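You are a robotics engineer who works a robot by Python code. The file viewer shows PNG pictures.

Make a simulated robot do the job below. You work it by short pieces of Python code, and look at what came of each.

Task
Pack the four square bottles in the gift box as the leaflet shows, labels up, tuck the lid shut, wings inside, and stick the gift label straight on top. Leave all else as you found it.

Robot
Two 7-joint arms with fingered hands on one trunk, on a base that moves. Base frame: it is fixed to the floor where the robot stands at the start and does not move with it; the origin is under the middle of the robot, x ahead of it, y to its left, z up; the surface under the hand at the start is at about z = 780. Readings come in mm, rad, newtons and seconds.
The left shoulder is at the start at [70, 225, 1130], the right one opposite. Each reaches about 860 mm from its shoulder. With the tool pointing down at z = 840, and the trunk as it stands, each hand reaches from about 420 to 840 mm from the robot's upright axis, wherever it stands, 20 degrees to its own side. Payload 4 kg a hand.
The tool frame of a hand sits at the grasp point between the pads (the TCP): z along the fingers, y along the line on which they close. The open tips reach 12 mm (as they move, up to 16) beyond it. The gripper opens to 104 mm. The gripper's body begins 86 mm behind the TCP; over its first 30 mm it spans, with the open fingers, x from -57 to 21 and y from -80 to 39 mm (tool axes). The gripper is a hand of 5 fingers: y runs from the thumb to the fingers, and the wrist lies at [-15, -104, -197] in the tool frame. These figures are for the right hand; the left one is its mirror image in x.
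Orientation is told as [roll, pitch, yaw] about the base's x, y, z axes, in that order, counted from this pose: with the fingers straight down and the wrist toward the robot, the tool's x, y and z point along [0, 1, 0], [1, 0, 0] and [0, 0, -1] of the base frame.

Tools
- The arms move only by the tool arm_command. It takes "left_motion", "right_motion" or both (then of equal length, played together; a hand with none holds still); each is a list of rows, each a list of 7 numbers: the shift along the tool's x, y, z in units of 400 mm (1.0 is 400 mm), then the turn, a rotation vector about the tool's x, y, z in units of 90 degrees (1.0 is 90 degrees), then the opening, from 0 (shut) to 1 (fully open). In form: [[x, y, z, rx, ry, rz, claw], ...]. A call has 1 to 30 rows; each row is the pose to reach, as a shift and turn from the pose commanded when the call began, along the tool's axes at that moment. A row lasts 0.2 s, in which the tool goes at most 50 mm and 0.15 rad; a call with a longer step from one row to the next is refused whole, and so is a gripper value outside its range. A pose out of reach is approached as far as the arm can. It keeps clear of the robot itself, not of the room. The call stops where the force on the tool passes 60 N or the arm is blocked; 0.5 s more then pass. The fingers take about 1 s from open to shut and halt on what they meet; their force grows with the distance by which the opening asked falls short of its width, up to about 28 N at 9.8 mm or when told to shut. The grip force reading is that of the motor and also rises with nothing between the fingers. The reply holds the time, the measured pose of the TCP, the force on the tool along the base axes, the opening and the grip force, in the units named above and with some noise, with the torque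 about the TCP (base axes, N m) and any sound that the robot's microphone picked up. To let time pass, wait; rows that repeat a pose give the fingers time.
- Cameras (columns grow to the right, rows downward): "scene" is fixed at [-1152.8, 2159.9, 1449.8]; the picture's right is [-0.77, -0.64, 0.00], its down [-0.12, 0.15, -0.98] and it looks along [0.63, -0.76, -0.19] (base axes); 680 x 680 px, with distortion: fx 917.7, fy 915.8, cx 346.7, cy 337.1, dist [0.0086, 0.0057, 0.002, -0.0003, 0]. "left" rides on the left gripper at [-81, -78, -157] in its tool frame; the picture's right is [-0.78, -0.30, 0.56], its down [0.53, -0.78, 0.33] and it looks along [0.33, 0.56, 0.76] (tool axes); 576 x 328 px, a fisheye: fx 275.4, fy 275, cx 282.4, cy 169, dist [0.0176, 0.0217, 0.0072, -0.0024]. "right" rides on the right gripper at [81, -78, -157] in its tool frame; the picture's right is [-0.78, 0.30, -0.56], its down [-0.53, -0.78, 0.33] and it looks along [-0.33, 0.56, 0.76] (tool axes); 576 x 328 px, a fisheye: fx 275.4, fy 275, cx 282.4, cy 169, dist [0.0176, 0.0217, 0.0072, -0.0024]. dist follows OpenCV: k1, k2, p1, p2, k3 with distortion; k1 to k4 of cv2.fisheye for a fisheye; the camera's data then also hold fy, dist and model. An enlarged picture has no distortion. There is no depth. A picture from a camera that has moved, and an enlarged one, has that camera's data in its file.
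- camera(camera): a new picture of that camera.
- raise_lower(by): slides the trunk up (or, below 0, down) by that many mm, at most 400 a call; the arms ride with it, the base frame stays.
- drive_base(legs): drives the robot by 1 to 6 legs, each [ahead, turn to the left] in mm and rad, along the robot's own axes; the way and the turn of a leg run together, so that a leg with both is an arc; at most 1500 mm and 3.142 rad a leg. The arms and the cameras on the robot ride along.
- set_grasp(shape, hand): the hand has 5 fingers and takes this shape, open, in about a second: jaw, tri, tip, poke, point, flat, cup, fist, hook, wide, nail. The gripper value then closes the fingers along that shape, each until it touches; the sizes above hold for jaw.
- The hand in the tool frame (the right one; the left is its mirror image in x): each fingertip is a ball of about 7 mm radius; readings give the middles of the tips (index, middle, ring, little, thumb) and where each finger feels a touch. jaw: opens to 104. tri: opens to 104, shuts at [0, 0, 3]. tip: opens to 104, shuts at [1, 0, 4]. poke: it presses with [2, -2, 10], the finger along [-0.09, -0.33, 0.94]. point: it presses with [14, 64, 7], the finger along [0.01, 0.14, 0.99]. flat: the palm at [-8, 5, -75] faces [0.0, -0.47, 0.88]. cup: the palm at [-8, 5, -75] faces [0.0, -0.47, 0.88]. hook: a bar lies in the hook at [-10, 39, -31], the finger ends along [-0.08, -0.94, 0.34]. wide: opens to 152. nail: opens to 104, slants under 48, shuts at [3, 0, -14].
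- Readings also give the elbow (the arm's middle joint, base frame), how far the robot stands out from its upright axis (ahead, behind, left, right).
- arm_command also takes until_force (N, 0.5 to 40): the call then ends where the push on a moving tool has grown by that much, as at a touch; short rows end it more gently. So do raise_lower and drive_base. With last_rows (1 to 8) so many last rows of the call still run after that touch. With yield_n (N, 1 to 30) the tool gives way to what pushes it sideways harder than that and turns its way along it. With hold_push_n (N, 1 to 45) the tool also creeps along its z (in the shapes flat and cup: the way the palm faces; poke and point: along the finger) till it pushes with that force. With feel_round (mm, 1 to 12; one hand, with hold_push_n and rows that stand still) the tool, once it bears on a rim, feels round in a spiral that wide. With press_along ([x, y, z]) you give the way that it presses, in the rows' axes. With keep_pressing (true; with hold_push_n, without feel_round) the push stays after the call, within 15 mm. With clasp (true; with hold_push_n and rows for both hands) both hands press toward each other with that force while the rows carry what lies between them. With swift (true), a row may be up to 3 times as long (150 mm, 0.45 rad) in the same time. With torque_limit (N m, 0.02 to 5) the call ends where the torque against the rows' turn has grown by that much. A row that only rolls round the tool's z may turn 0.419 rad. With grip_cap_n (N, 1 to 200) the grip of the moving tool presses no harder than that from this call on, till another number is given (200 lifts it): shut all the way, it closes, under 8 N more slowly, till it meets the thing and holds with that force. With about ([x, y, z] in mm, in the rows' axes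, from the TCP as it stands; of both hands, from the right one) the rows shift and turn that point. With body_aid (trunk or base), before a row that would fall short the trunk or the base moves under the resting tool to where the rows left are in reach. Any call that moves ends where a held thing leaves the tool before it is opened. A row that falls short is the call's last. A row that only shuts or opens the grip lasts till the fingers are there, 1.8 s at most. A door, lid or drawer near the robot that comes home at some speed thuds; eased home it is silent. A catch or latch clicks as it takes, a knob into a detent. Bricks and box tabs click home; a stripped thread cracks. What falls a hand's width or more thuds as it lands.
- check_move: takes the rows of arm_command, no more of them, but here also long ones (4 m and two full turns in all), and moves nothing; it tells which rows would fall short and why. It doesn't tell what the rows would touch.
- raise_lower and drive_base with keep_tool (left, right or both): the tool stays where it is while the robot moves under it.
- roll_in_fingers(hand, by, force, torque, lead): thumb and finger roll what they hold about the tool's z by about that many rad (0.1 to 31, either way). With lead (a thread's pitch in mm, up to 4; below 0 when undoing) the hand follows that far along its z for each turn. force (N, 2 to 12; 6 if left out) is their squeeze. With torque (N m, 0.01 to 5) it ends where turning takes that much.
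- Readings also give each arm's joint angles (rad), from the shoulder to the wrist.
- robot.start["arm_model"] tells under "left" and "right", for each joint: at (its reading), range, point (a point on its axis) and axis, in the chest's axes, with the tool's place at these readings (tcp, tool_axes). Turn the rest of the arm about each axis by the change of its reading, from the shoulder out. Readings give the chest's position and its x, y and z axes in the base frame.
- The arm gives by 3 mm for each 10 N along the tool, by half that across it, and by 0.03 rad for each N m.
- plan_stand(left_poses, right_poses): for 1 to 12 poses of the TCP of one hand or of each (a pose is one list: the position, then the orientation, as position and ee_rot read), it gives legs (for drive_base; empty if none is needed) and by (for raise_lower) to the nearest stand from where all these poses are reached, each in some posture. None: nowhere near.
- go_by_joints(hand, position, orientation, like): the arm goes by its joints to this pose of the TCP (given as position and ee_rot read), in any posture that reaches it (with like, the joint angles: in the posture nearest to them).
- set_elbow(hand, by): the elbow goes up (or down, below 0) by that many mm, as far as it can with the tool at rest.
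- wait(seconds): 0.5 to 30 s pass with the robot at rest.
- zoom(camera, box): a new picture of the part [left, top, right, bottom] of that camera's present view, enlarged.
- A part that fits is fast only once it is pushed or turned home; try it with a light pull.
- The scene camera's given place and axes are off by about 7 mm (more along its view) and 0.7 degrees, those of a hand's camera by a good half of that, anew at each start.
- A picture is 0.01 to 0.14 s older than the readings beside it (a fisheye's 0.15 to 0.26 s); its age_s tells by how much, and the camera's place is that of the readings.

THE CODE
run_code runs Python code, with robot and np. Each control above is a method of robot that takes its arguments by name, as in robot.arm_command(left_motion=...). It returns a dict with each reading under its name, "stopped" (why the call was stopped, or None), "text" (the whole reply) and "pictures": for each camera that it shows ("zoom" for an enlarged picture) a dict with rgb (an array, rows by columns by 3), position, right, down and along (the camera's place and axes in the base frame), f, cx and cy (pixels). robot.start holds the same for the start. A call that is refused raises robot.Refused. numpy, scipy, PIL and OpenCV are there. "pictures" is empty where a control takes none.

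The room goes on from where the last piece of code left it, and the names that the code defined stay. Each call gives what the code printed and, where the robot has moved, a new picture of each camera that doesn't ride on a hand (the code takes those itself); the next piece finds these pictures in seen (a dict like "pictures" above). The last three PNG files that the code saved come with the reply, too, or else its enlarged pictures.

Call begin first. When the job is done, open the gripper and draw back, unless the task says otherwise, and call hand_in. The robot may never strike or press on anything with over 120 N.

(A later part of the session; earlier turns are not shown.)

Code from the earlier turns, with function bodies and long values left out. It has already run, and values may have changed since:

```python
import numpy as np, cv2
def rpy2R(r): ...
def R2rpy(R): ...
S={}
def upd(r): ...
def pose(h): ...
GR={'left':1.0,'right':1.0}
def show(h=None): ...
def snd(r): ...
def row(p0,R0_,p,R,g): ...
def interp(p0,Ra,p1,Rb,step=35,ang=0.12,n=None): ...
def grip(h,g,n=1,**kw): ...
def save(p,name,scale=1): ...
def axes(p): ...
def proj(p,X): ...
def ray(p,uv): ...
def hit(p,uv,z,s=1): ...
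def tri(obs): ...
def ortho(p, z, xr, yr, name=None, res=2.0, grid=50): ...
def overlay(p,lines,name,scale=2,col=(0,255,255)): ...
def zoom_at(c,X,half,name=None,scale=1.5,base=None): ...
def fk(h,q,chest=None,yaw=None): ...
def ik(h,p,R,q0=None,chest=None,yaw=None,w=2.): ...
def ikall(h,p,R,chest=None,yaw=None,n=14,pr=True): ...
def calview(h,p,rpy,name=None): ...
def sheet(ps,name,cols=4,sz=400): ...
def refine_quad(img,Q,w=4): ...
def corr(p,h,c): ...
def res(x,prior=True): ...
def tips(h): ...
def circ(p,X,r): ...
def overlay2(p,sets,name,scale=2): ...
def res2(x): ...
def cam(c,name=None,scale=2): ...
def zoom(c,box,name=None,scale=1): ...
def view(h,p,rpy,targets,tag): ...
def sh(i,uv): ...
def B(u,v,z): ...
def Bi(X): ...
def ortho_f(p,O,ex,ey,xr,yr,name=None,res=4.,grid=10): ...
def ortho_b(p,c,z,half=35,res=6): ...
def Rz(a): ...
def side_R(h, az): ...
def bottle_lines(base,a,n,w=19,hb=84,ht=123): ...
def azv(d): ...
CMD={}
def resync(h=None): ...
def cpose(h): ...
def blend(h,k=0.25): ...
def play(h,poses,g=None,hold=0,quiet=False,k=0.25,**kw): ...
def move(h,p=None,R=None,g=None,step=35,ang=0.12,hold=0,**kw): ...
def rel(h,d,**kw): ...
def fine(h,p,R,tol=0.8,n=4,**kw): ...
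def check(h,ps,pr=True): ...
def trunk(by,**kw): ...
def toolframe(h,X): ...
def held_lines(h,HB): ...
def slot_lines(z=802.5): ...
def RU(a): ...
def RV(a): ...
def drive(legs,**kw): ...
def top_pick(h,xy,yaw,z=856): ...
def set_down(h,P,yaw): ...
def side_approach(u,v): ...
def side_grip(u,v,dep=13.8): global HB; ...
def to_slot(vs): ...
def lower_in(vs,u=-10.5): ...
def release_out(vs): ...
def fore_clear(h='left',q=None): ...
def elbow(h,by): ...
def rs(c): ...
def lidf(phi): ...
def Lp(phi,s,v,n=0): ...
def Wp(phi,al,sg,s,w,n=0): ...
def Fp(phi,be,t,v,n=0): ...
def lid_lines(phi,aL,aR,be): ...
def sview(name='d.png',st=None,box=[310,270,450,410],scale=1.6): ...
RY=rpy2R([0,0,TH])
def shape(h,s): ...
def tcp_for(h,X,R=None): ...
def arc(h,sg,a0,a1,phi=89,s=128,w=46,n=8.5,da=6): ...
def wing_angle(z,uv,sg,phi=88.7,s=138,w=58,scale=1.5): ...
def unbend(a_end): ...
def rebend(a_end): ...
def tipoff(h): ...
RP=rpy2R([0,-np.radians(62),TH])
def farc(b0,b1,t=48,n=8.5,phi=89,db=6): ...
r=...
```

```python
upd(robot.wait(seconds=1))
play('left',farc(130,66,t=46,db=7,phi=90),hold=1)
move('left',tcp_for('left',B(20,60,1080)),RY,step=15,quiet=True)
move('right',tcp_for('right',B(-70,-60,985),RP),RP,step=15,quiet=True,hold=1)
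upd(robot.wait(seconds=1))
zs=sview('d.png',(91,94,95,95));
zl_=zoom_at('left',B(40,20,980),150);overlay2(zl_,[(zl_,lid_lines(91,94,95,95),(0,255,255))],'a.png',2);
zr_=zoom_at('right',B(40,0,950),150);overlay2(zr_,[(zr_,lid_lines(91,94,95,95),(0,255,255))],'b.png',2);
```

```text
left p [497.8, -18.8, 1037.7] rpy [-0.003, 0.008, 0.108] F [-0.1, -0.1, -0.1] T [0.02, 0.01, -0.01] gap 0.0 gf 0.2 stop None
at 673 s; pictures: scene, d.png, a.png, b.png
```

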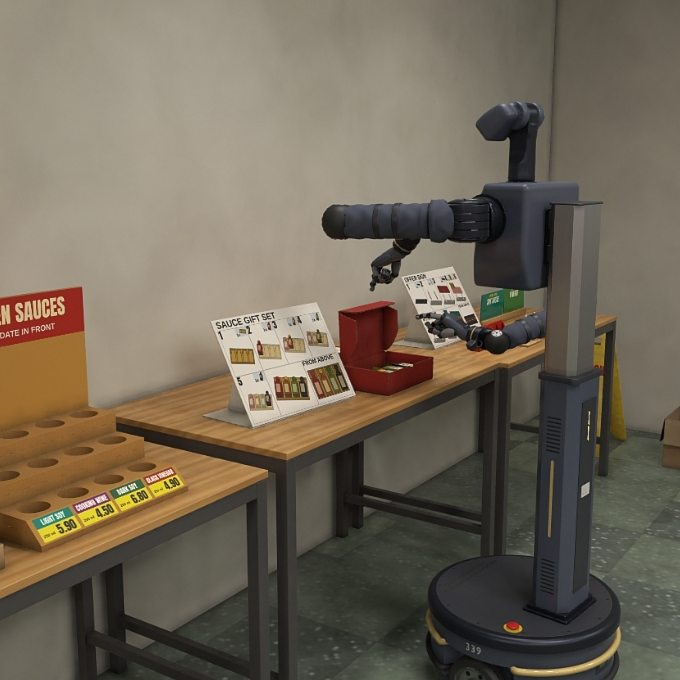

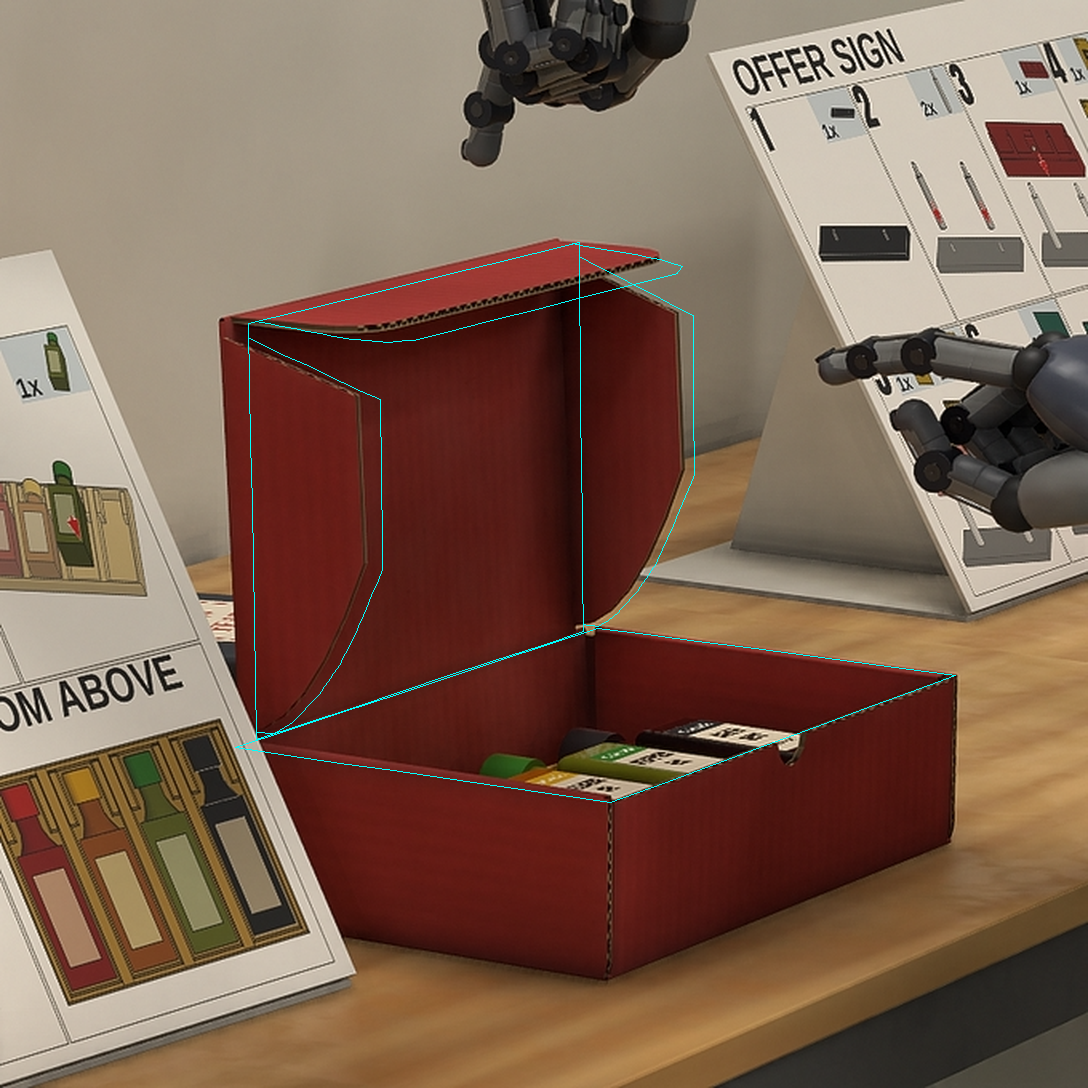

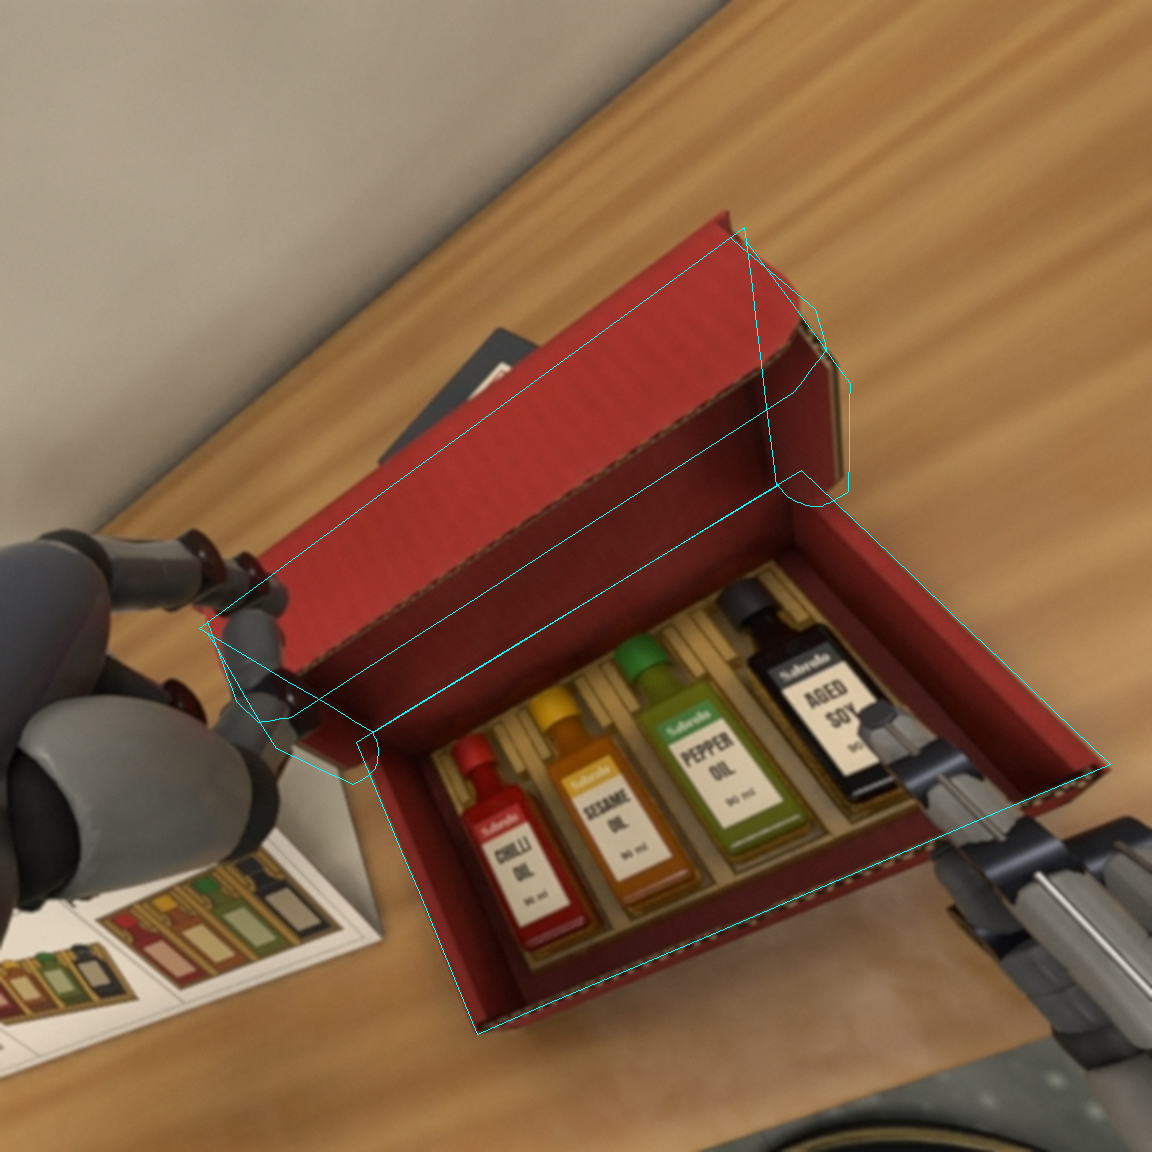

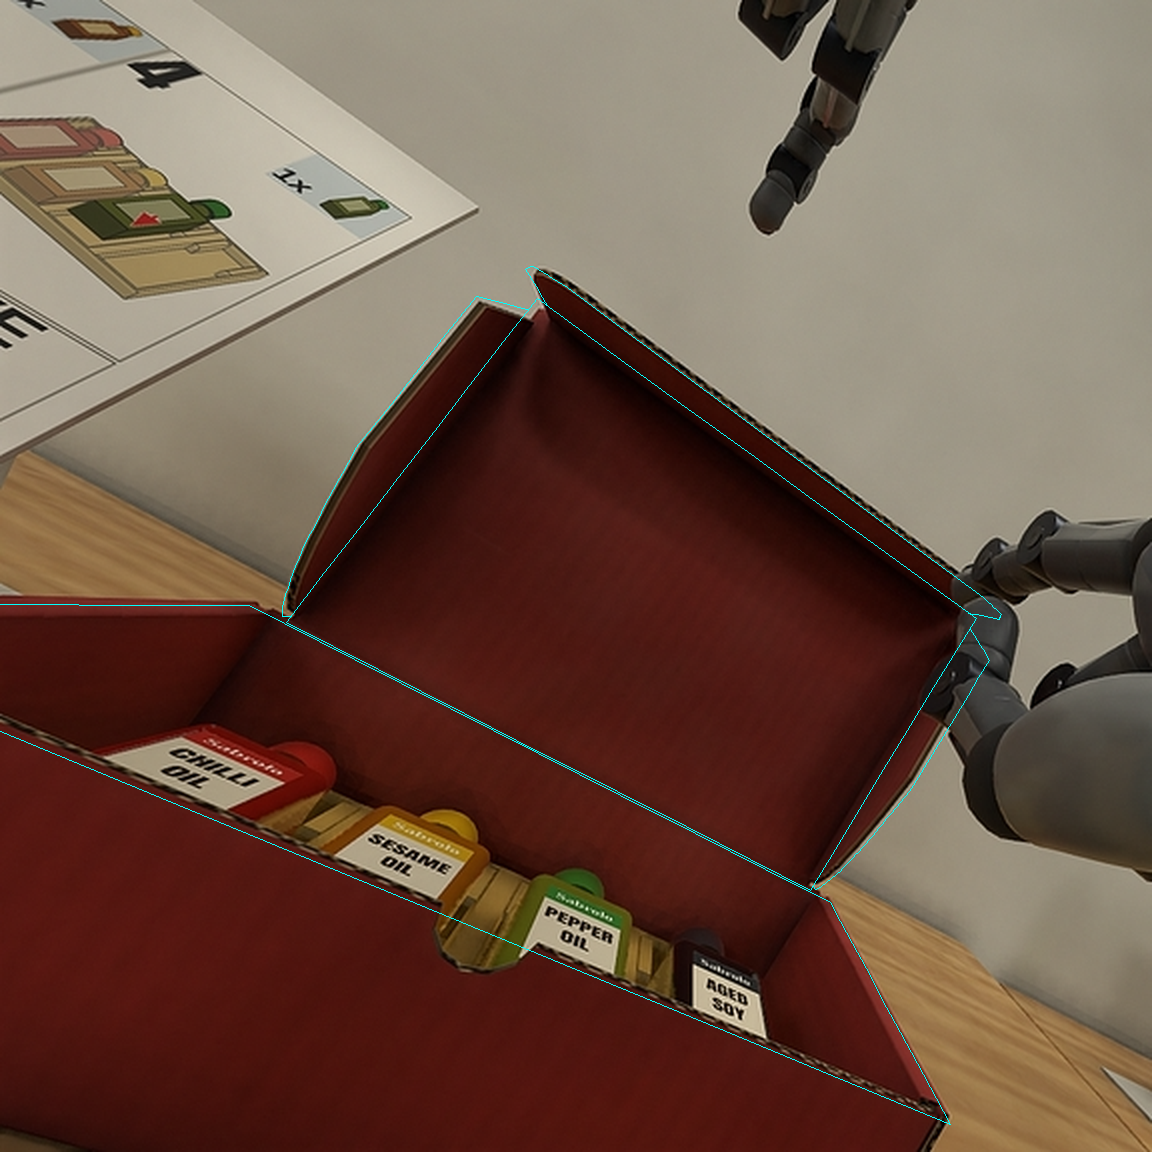

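```python
check('right',[(tcp_for('right',B(-130,-30,930),RP),RP),(tcp_for('right',B(-120,-30,885),RP),RP),(tcp_for('right',B(-75,-30,870),RP),RP)])
move('right',tcp_for('right',B(-120,-30,950),RP),RP,step=15,quiet=True)
move('left',tcp_for('left',B(114,10,1060)),RY,step=20,quiet=True)
r=move('left',tcp_for('left',B(114,10,1005)),RY,step=5,until_force=2.5)
def larc(f0,f1,s0,s1,n=8.5,v=10,df=2.5):
    N=int(np.ceil(abs(f1-f0)/df))
    return [(tcp_for('left',Lp(f,s,v,n)),RY) for f,s in zip(np.linspace(f0,f1,N+1),np.linspace(s0,s1,N+1))]
if not r['stopped']:
    r=play('left',larc(97,64,155,150),hold=3,until_force=6);print(Bi(tips('left')[0]))
zs=sview('d.png',(64,94,95,93));
zr_=zoom_at('right',B(20,0,900),150);overlay2(zr_,[(zr_,lid_lines(64,94,95,93),(0,255,255))],'b.png',2);
```

```text
every row is in reach
left p [562.8, -2.5, 1004.6] rpy [-0.002, 0.008, 0.108] F [-0.1, 0.1, -0.2] T [-0.01, -0.02, 0.0] gap 0.0 gf 0.0 stop None
   >> left_touch: [[-13.9, 58.2, 2.6], -, -, -, -]
left p [476.4, -13.3, 989.6] rpy [0.003, -0.003, 0.11] F [1.5, 0.5, 1.6] T [-0.05, -0.1, 0.0] gap 95.9 gf 0.0 stop None
[ 26.85   9.23 989.35]
at 683 s; pictures: scene, d.png, b.png
```

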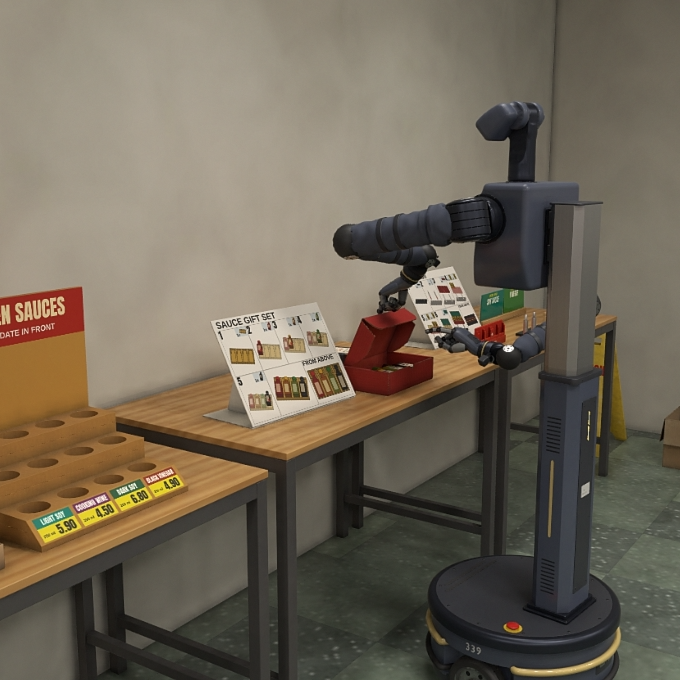

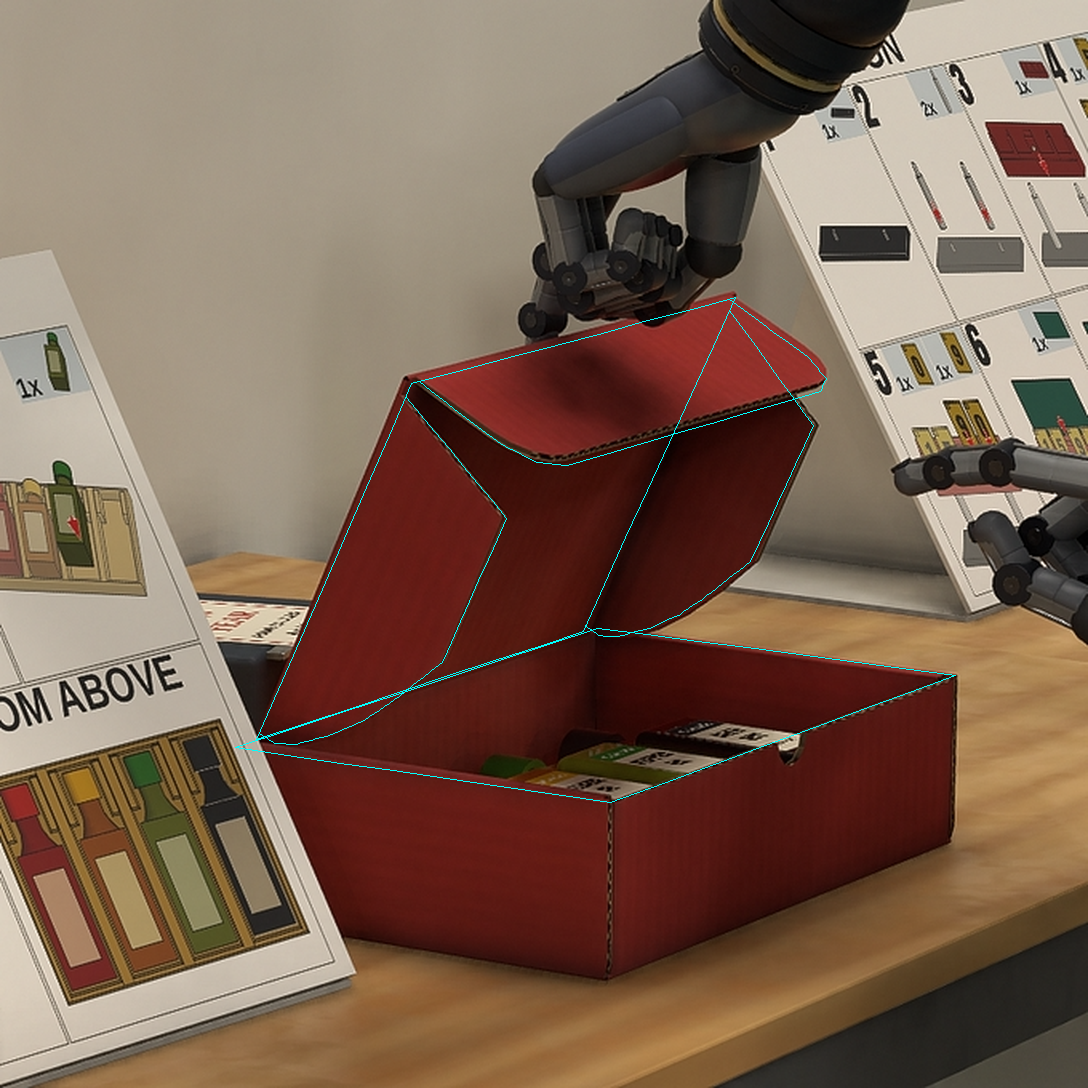

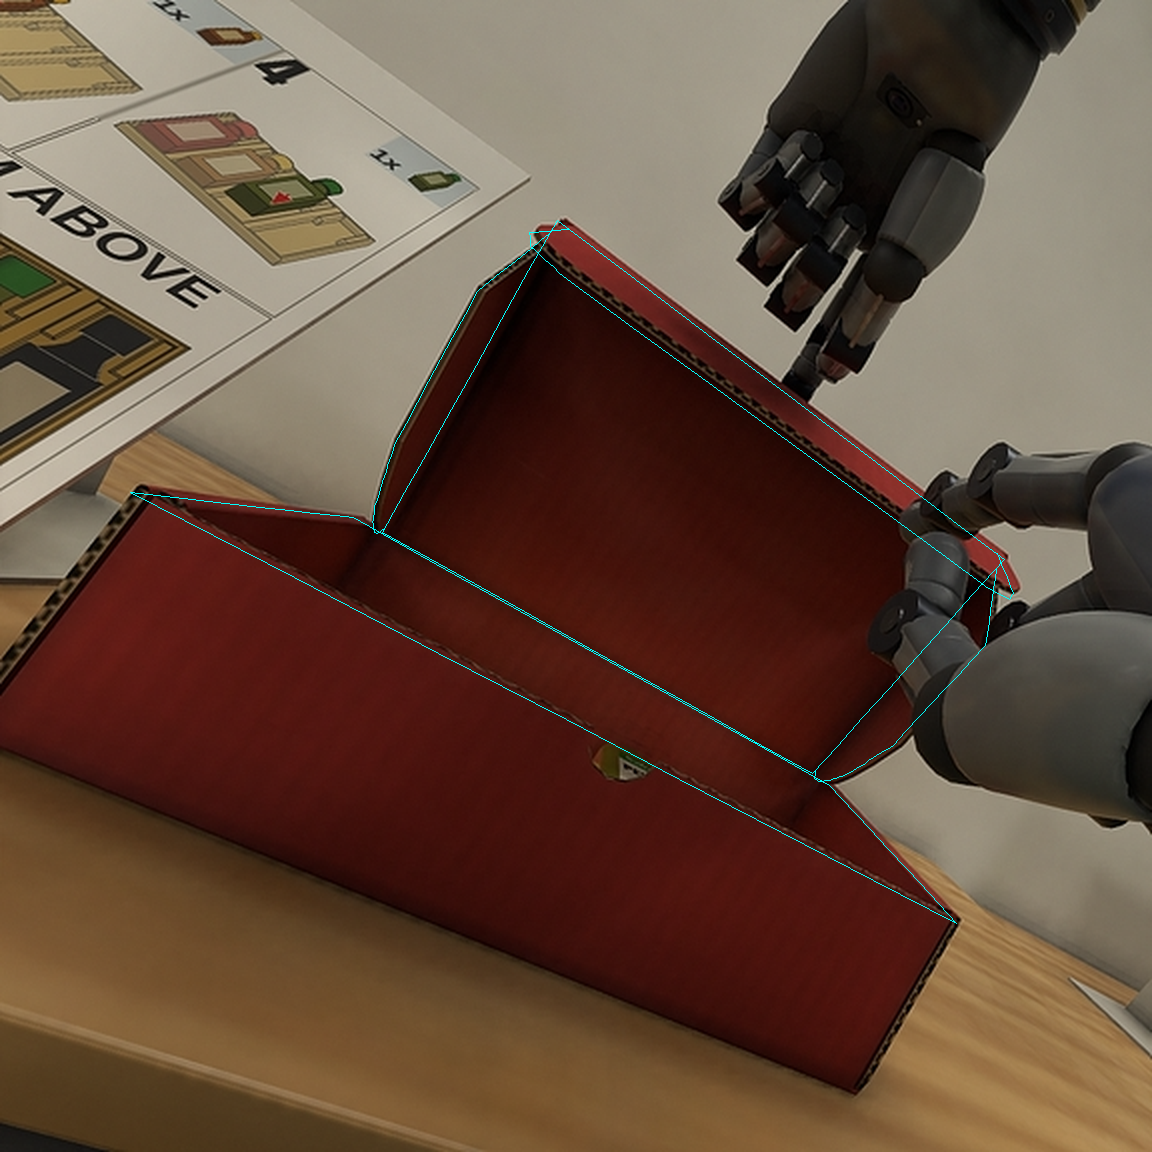

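```python
r=play('left',larc(62,46,149,145),hold=3,until_force=4);print(Bi(tips('left')[0]))
zs=sview('c.png',(46,94,95,91));
if not r['stopped']:
    r=play('left',larc(44,30,145,143),hold=3,until_force=4);print(Bi(tips('left')[0]))
zs=sview('d.png',(30,94,95,91));
zr_=zoom_at('right',B(-20,0,880),150);overlay2(zr_,[(zr_,lid_lines(30,94,95,91),(0,255,255))],'b.png',2);
```

```text
>> left_touch: [[-13.5, 59.5, 3.3], -, -, -, -]
left p [439.5, -16.5, 961.9] rpy [0.003, -0.003, 0.108] F [1.3, 0.2, 1.6] T [0.01, -0.1, 0.01] gap 95.9 gf 0.1 stop None
[-10.21   9.87 961.65]
   >> left_touch: [[-14.1, 59.3, 5.3], -, -, -, -]
left p [415.3, -17.5, 929.5] rpy [0.003, -0.003, 0.11] F [0.9, 1.0, 1.1] T [-0.02, -0.13, 0.02] gap 95.9 gf 0.1 stop None
[-35.75  10.69 929.84]
at 689 s; pictures: scene, c.png, d.png, b.png
```

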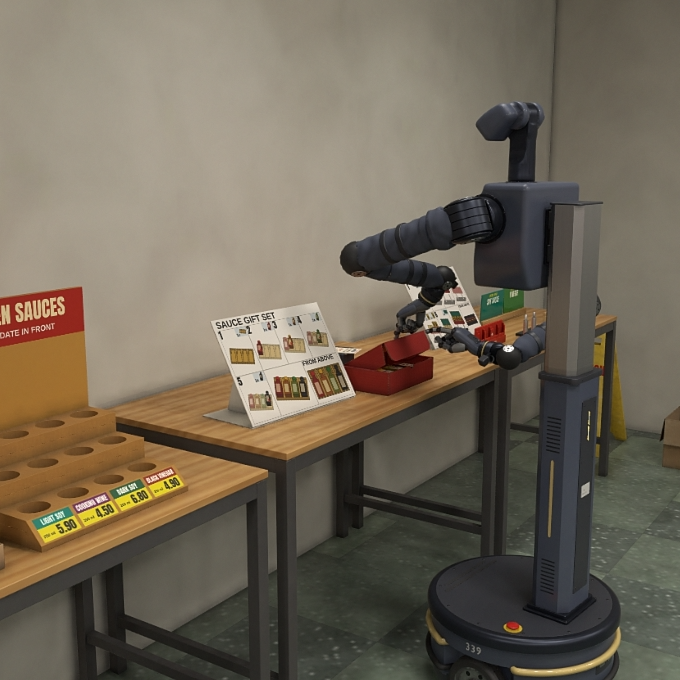

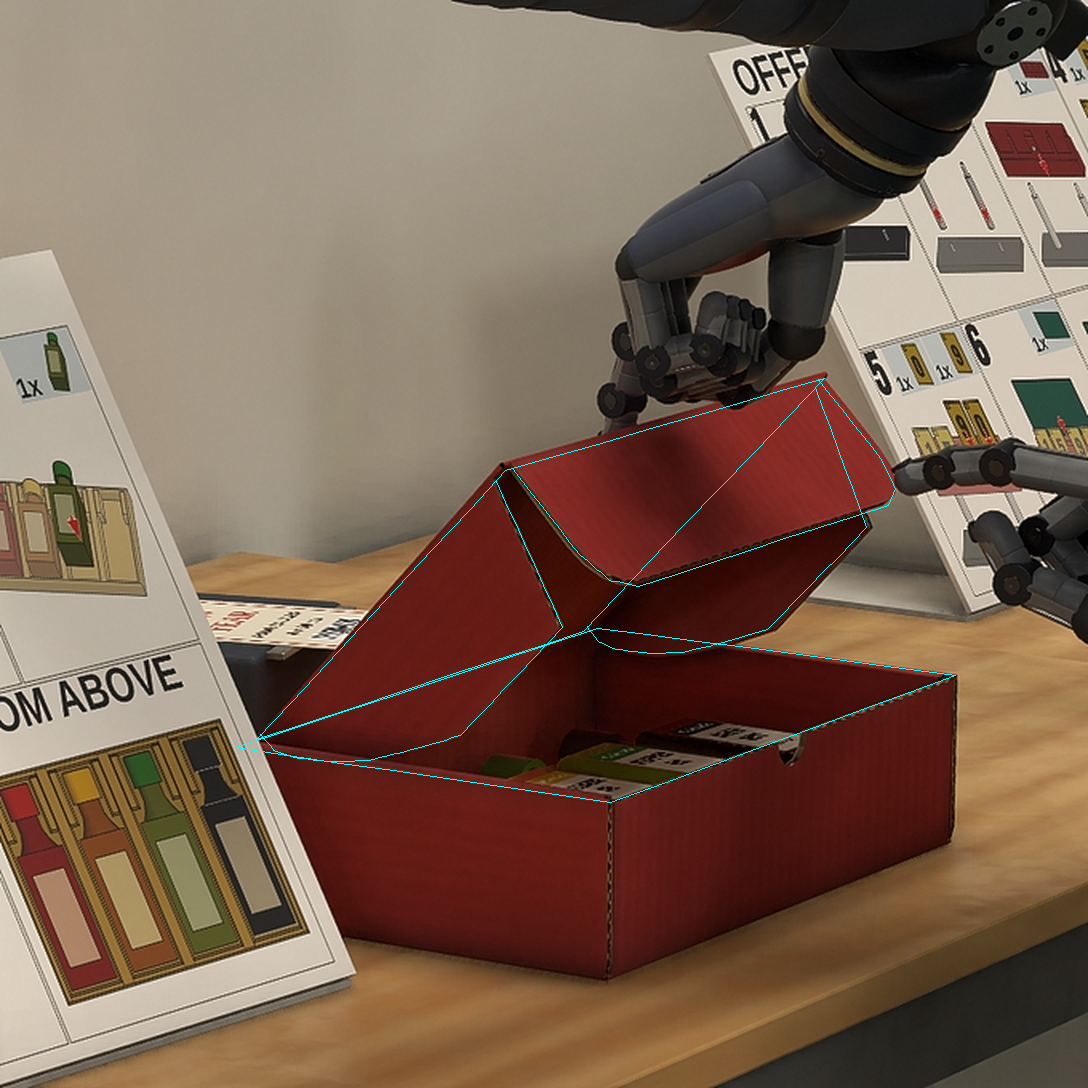

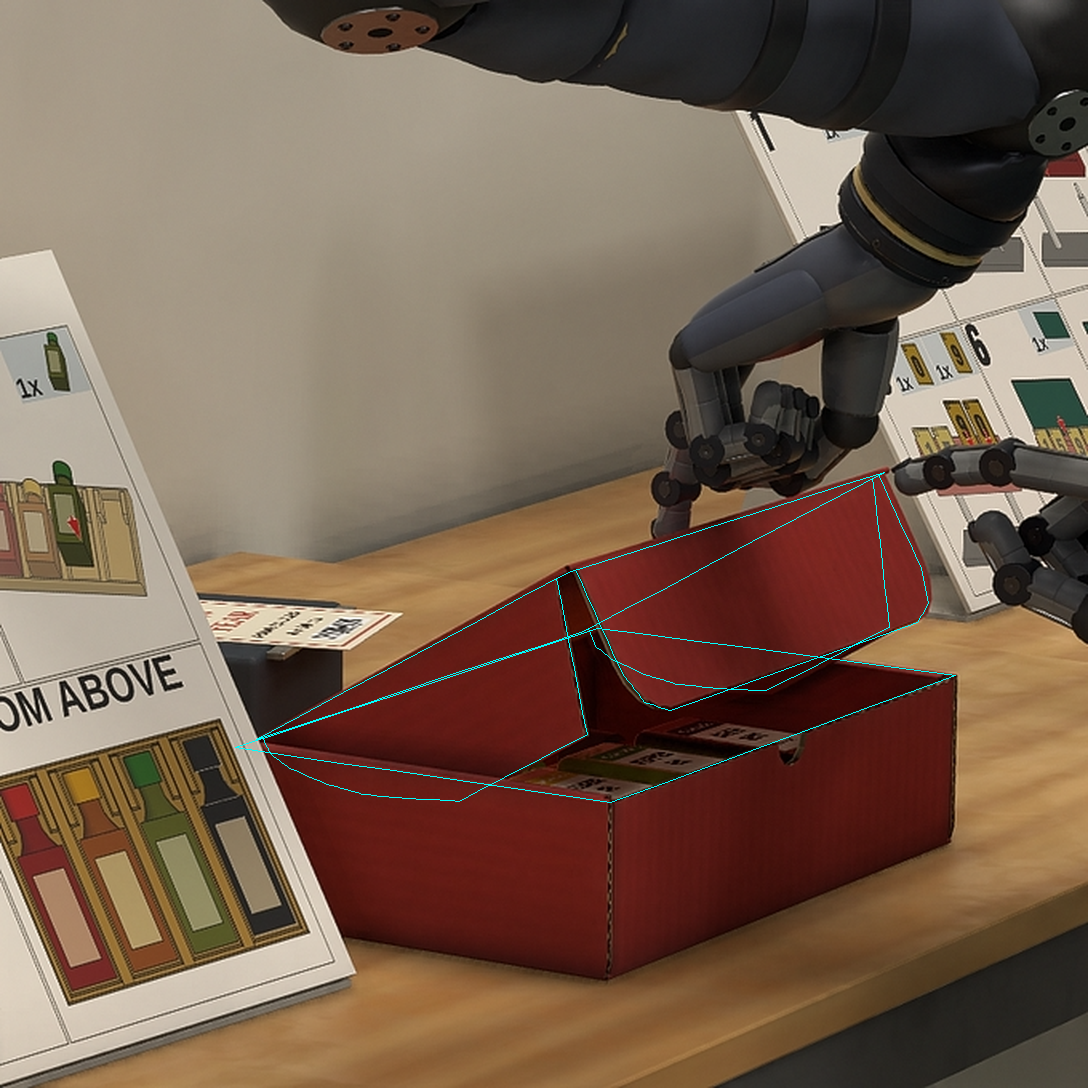

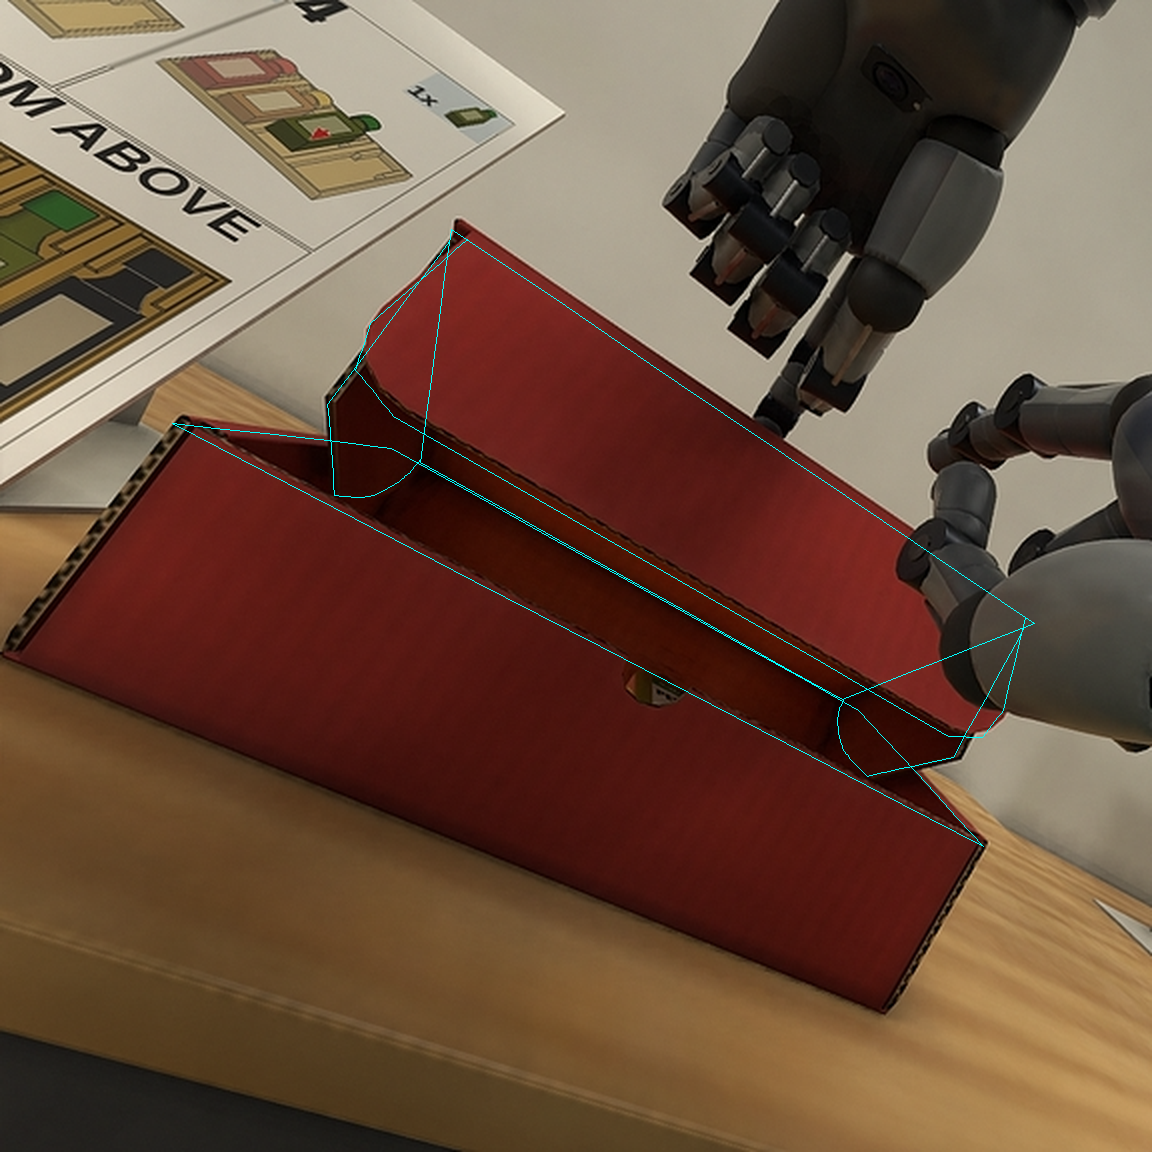

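```python
r=play('left',larc(29,26,143,143,df=1.5),hold=2,until_force=4)
move('right',tcp_for('right',B(-125,-25,892),RP),RP,step=12,quiet=True)
r=move('right',tcp_for('right',Fp(26.5,90,40,-25,16),RP),RP,step=5,until_force=3)
print(Bi(tips('right')[0]))
ps=[(tcp_for('right',Fp(26.5,b,40,-25,8.5),RP),RP) for b in np.linspace(90,110,8)]
r=play('right',ps,hold=3,until_force=8);print(Bi(tips('right')[0]),S['left_wrist_force'])
zs=sview('d.png',(26.5,94,95,108),box=[335,315,445,405],scale=1.8);
zl_=zoom_at('left',B(-75,0,860),110);overlay2(zl_,[(zl_,lid_lines(26.5,94,95,108),(0,255,255))],'b.png',2);
```

```text
>> left_touch: [[-14.3, 59.6, 4.7], -, -, -, -]
left p [409.0, -19.3, 919.9] rpy [0.003, -0.003, 0.11] F [0.3, 0.7, 1.2] T [-0.02, -0.05, 0.05] gap 95.9 gf 0.0 stop None
   >> left_touch: [[-13.0, 59.8, 5.4], -, -, -, -]
right p [395.7, -85.0, 839.5] rpy [-0.002, -1.08, 0.115] F [-0.6, 0.7, -1.4] T [-0.02, 0.02, -0.01] gap 95.9 gf 0.1 stop None
[-95.35 -25.96 894.72]
   >> left_touch: [[-13.3, 60.5, 5.4], -, -, -, -]
   >> right_touch: [[10.3, 69.0, 4.9], -, -, -, -]
right p [413.6, -82.5, 830.4] rpy [0.004, -1.088, 0.103] F [-2.6, -1.0, 1.0] T [0.06, -0.22, -0.01] gap 95.9 gf 0.0 stop None
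[-76.21 -24.64 886.04] [0.3, 0.7, 0.1]
at 696 s; pictures: scene, d.png, b.png
```

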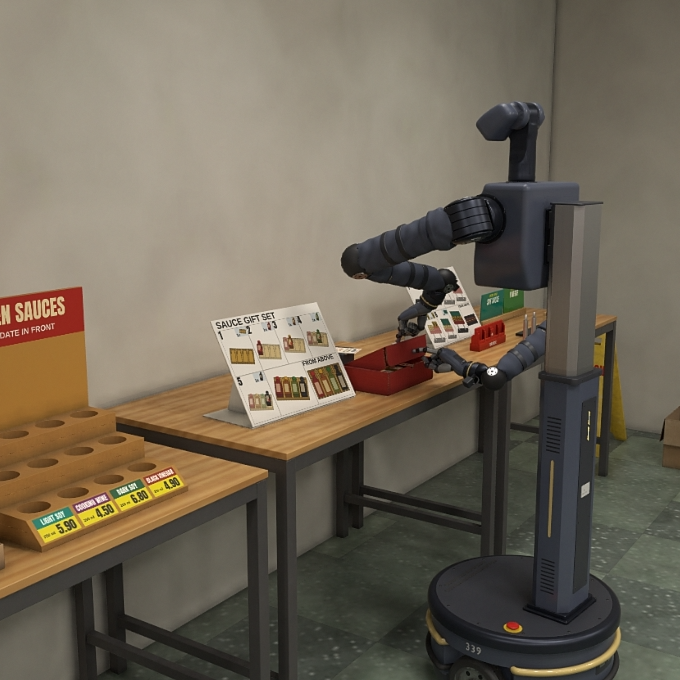

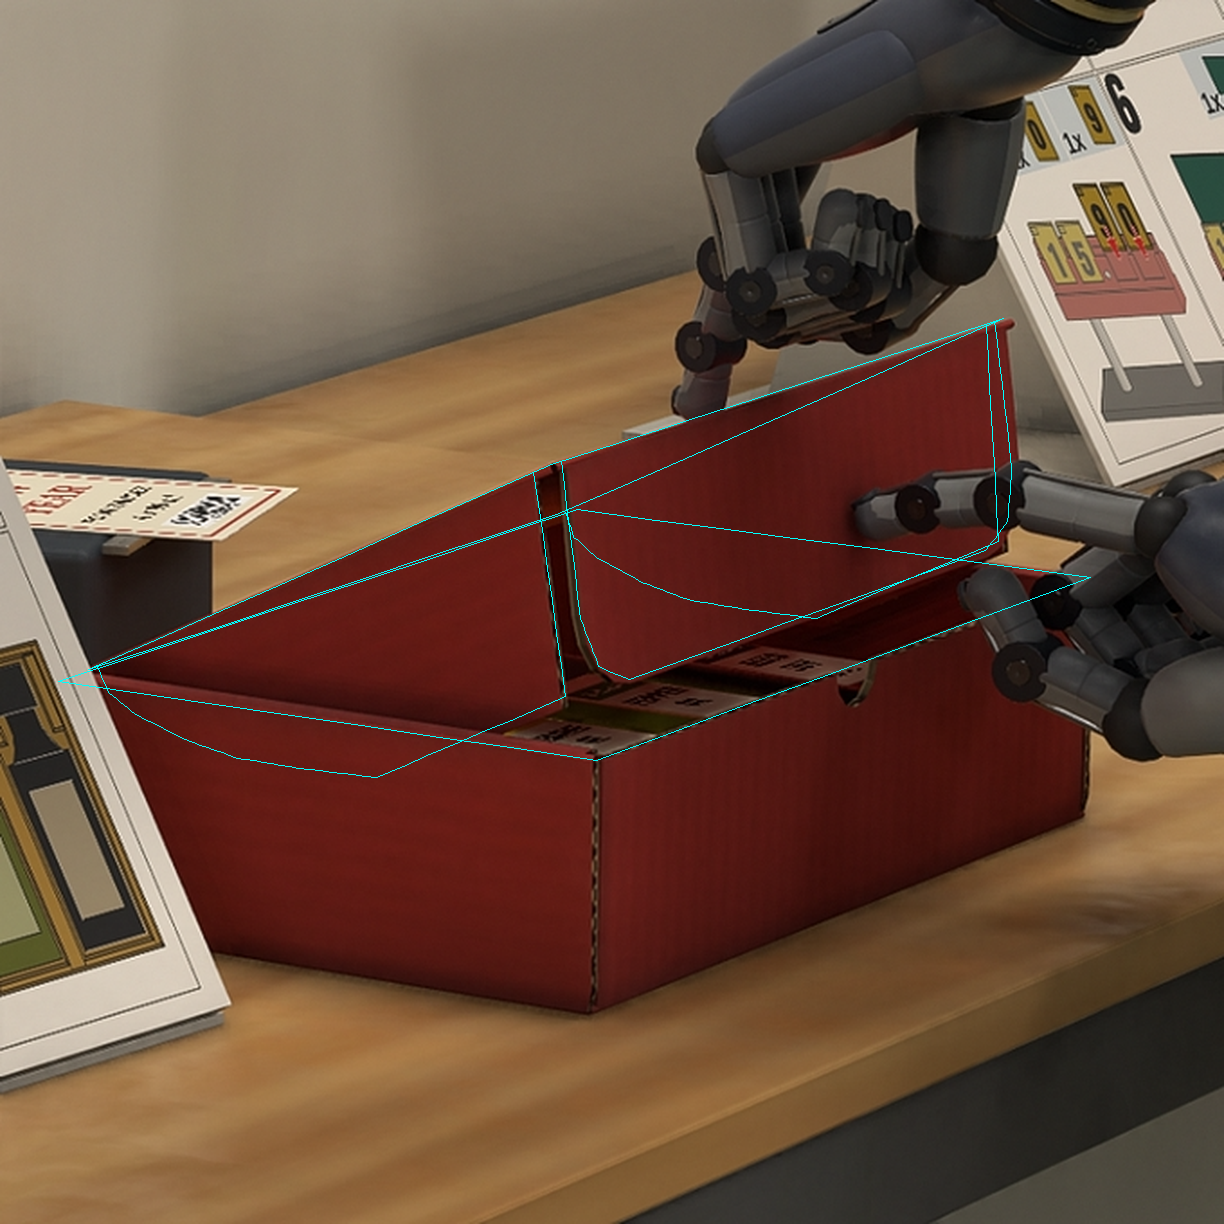

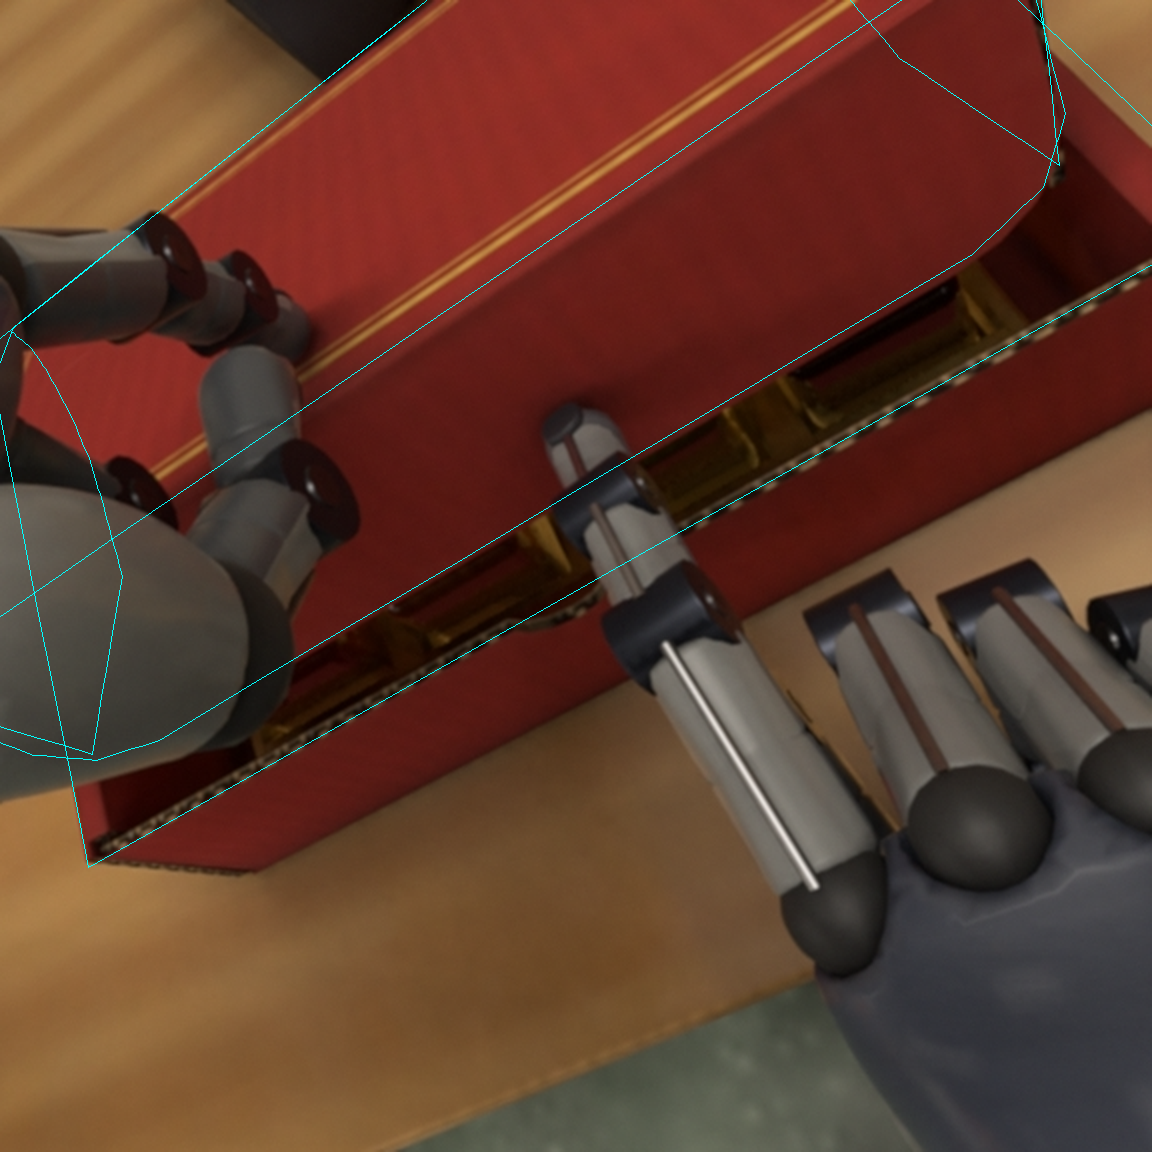

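```python
def play2(pl,pr,hold=0,**kw):
    pl=list(pl)+[pl[-1]]*hold;pr=list(pr)+[pr[-1]]*hold
    a=[row(*cpose('left'),p,R,GR['left']) for p,R in pl];b=[row(*cpose('right'),p,R,GR['right']) for p,R in pr]
    r=upd(robot.arm_command(left_motion=a,right_motion=b,**kw));snd(r)
    if r['stopped']: resync()
    else: CMD['left']=pl[-1];CMD['right']=pr[-1]
    show();return r
fs=np.linspace(25,17.5,8)
pl=[(tcp_for('left',Lp(f,143,10,8.5)),RY) for f in fs]
pr=[(tcp_for('right',Fp(f+0.3,b,t,-25,8.5),RP),RP) for f,t,b in zip(fs,np.linspace(39,32,8),np.linspace(109.5,106,8))]
r=play2(pl,pr,hold=2,until_force=5)
print(Bi(tips('right')[0]),Bi(tips('left')[0]))
zs=sview('d.png',(18,94,95,105),box=[335,315,445,405],scale=1.8);
zl_=zoom_at('left',B(-75,0,860),110,'b.png',2)
```

```text
>> left_touch: [[-14.3, 61.9, 5.2], -, -, -, -]
   >> right_touch: [[9.6, 68.8, 5.6], -, -, -, -]
left p [400.6, -20.9, 901.1] rpy [-0.002, 0.0, 0.109] F [0.4, -0.1, 2.4] T [-0.01, -0.13, 0.03] gap 0.0 gf 0.0 stop None
right p [408.2, -82.5, 814.0] rpy [-0.004, -1.085, 0.107] F [-3.0, -0.1, -0.9] T [0.02, -0.08, 0.04] gap 95.9 gf 0.0 stop None
[-83.19 -24.35 867.74] [-48.94   8.83 901.13]
at 698 s; pictures: scene, d.png, b.png
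```

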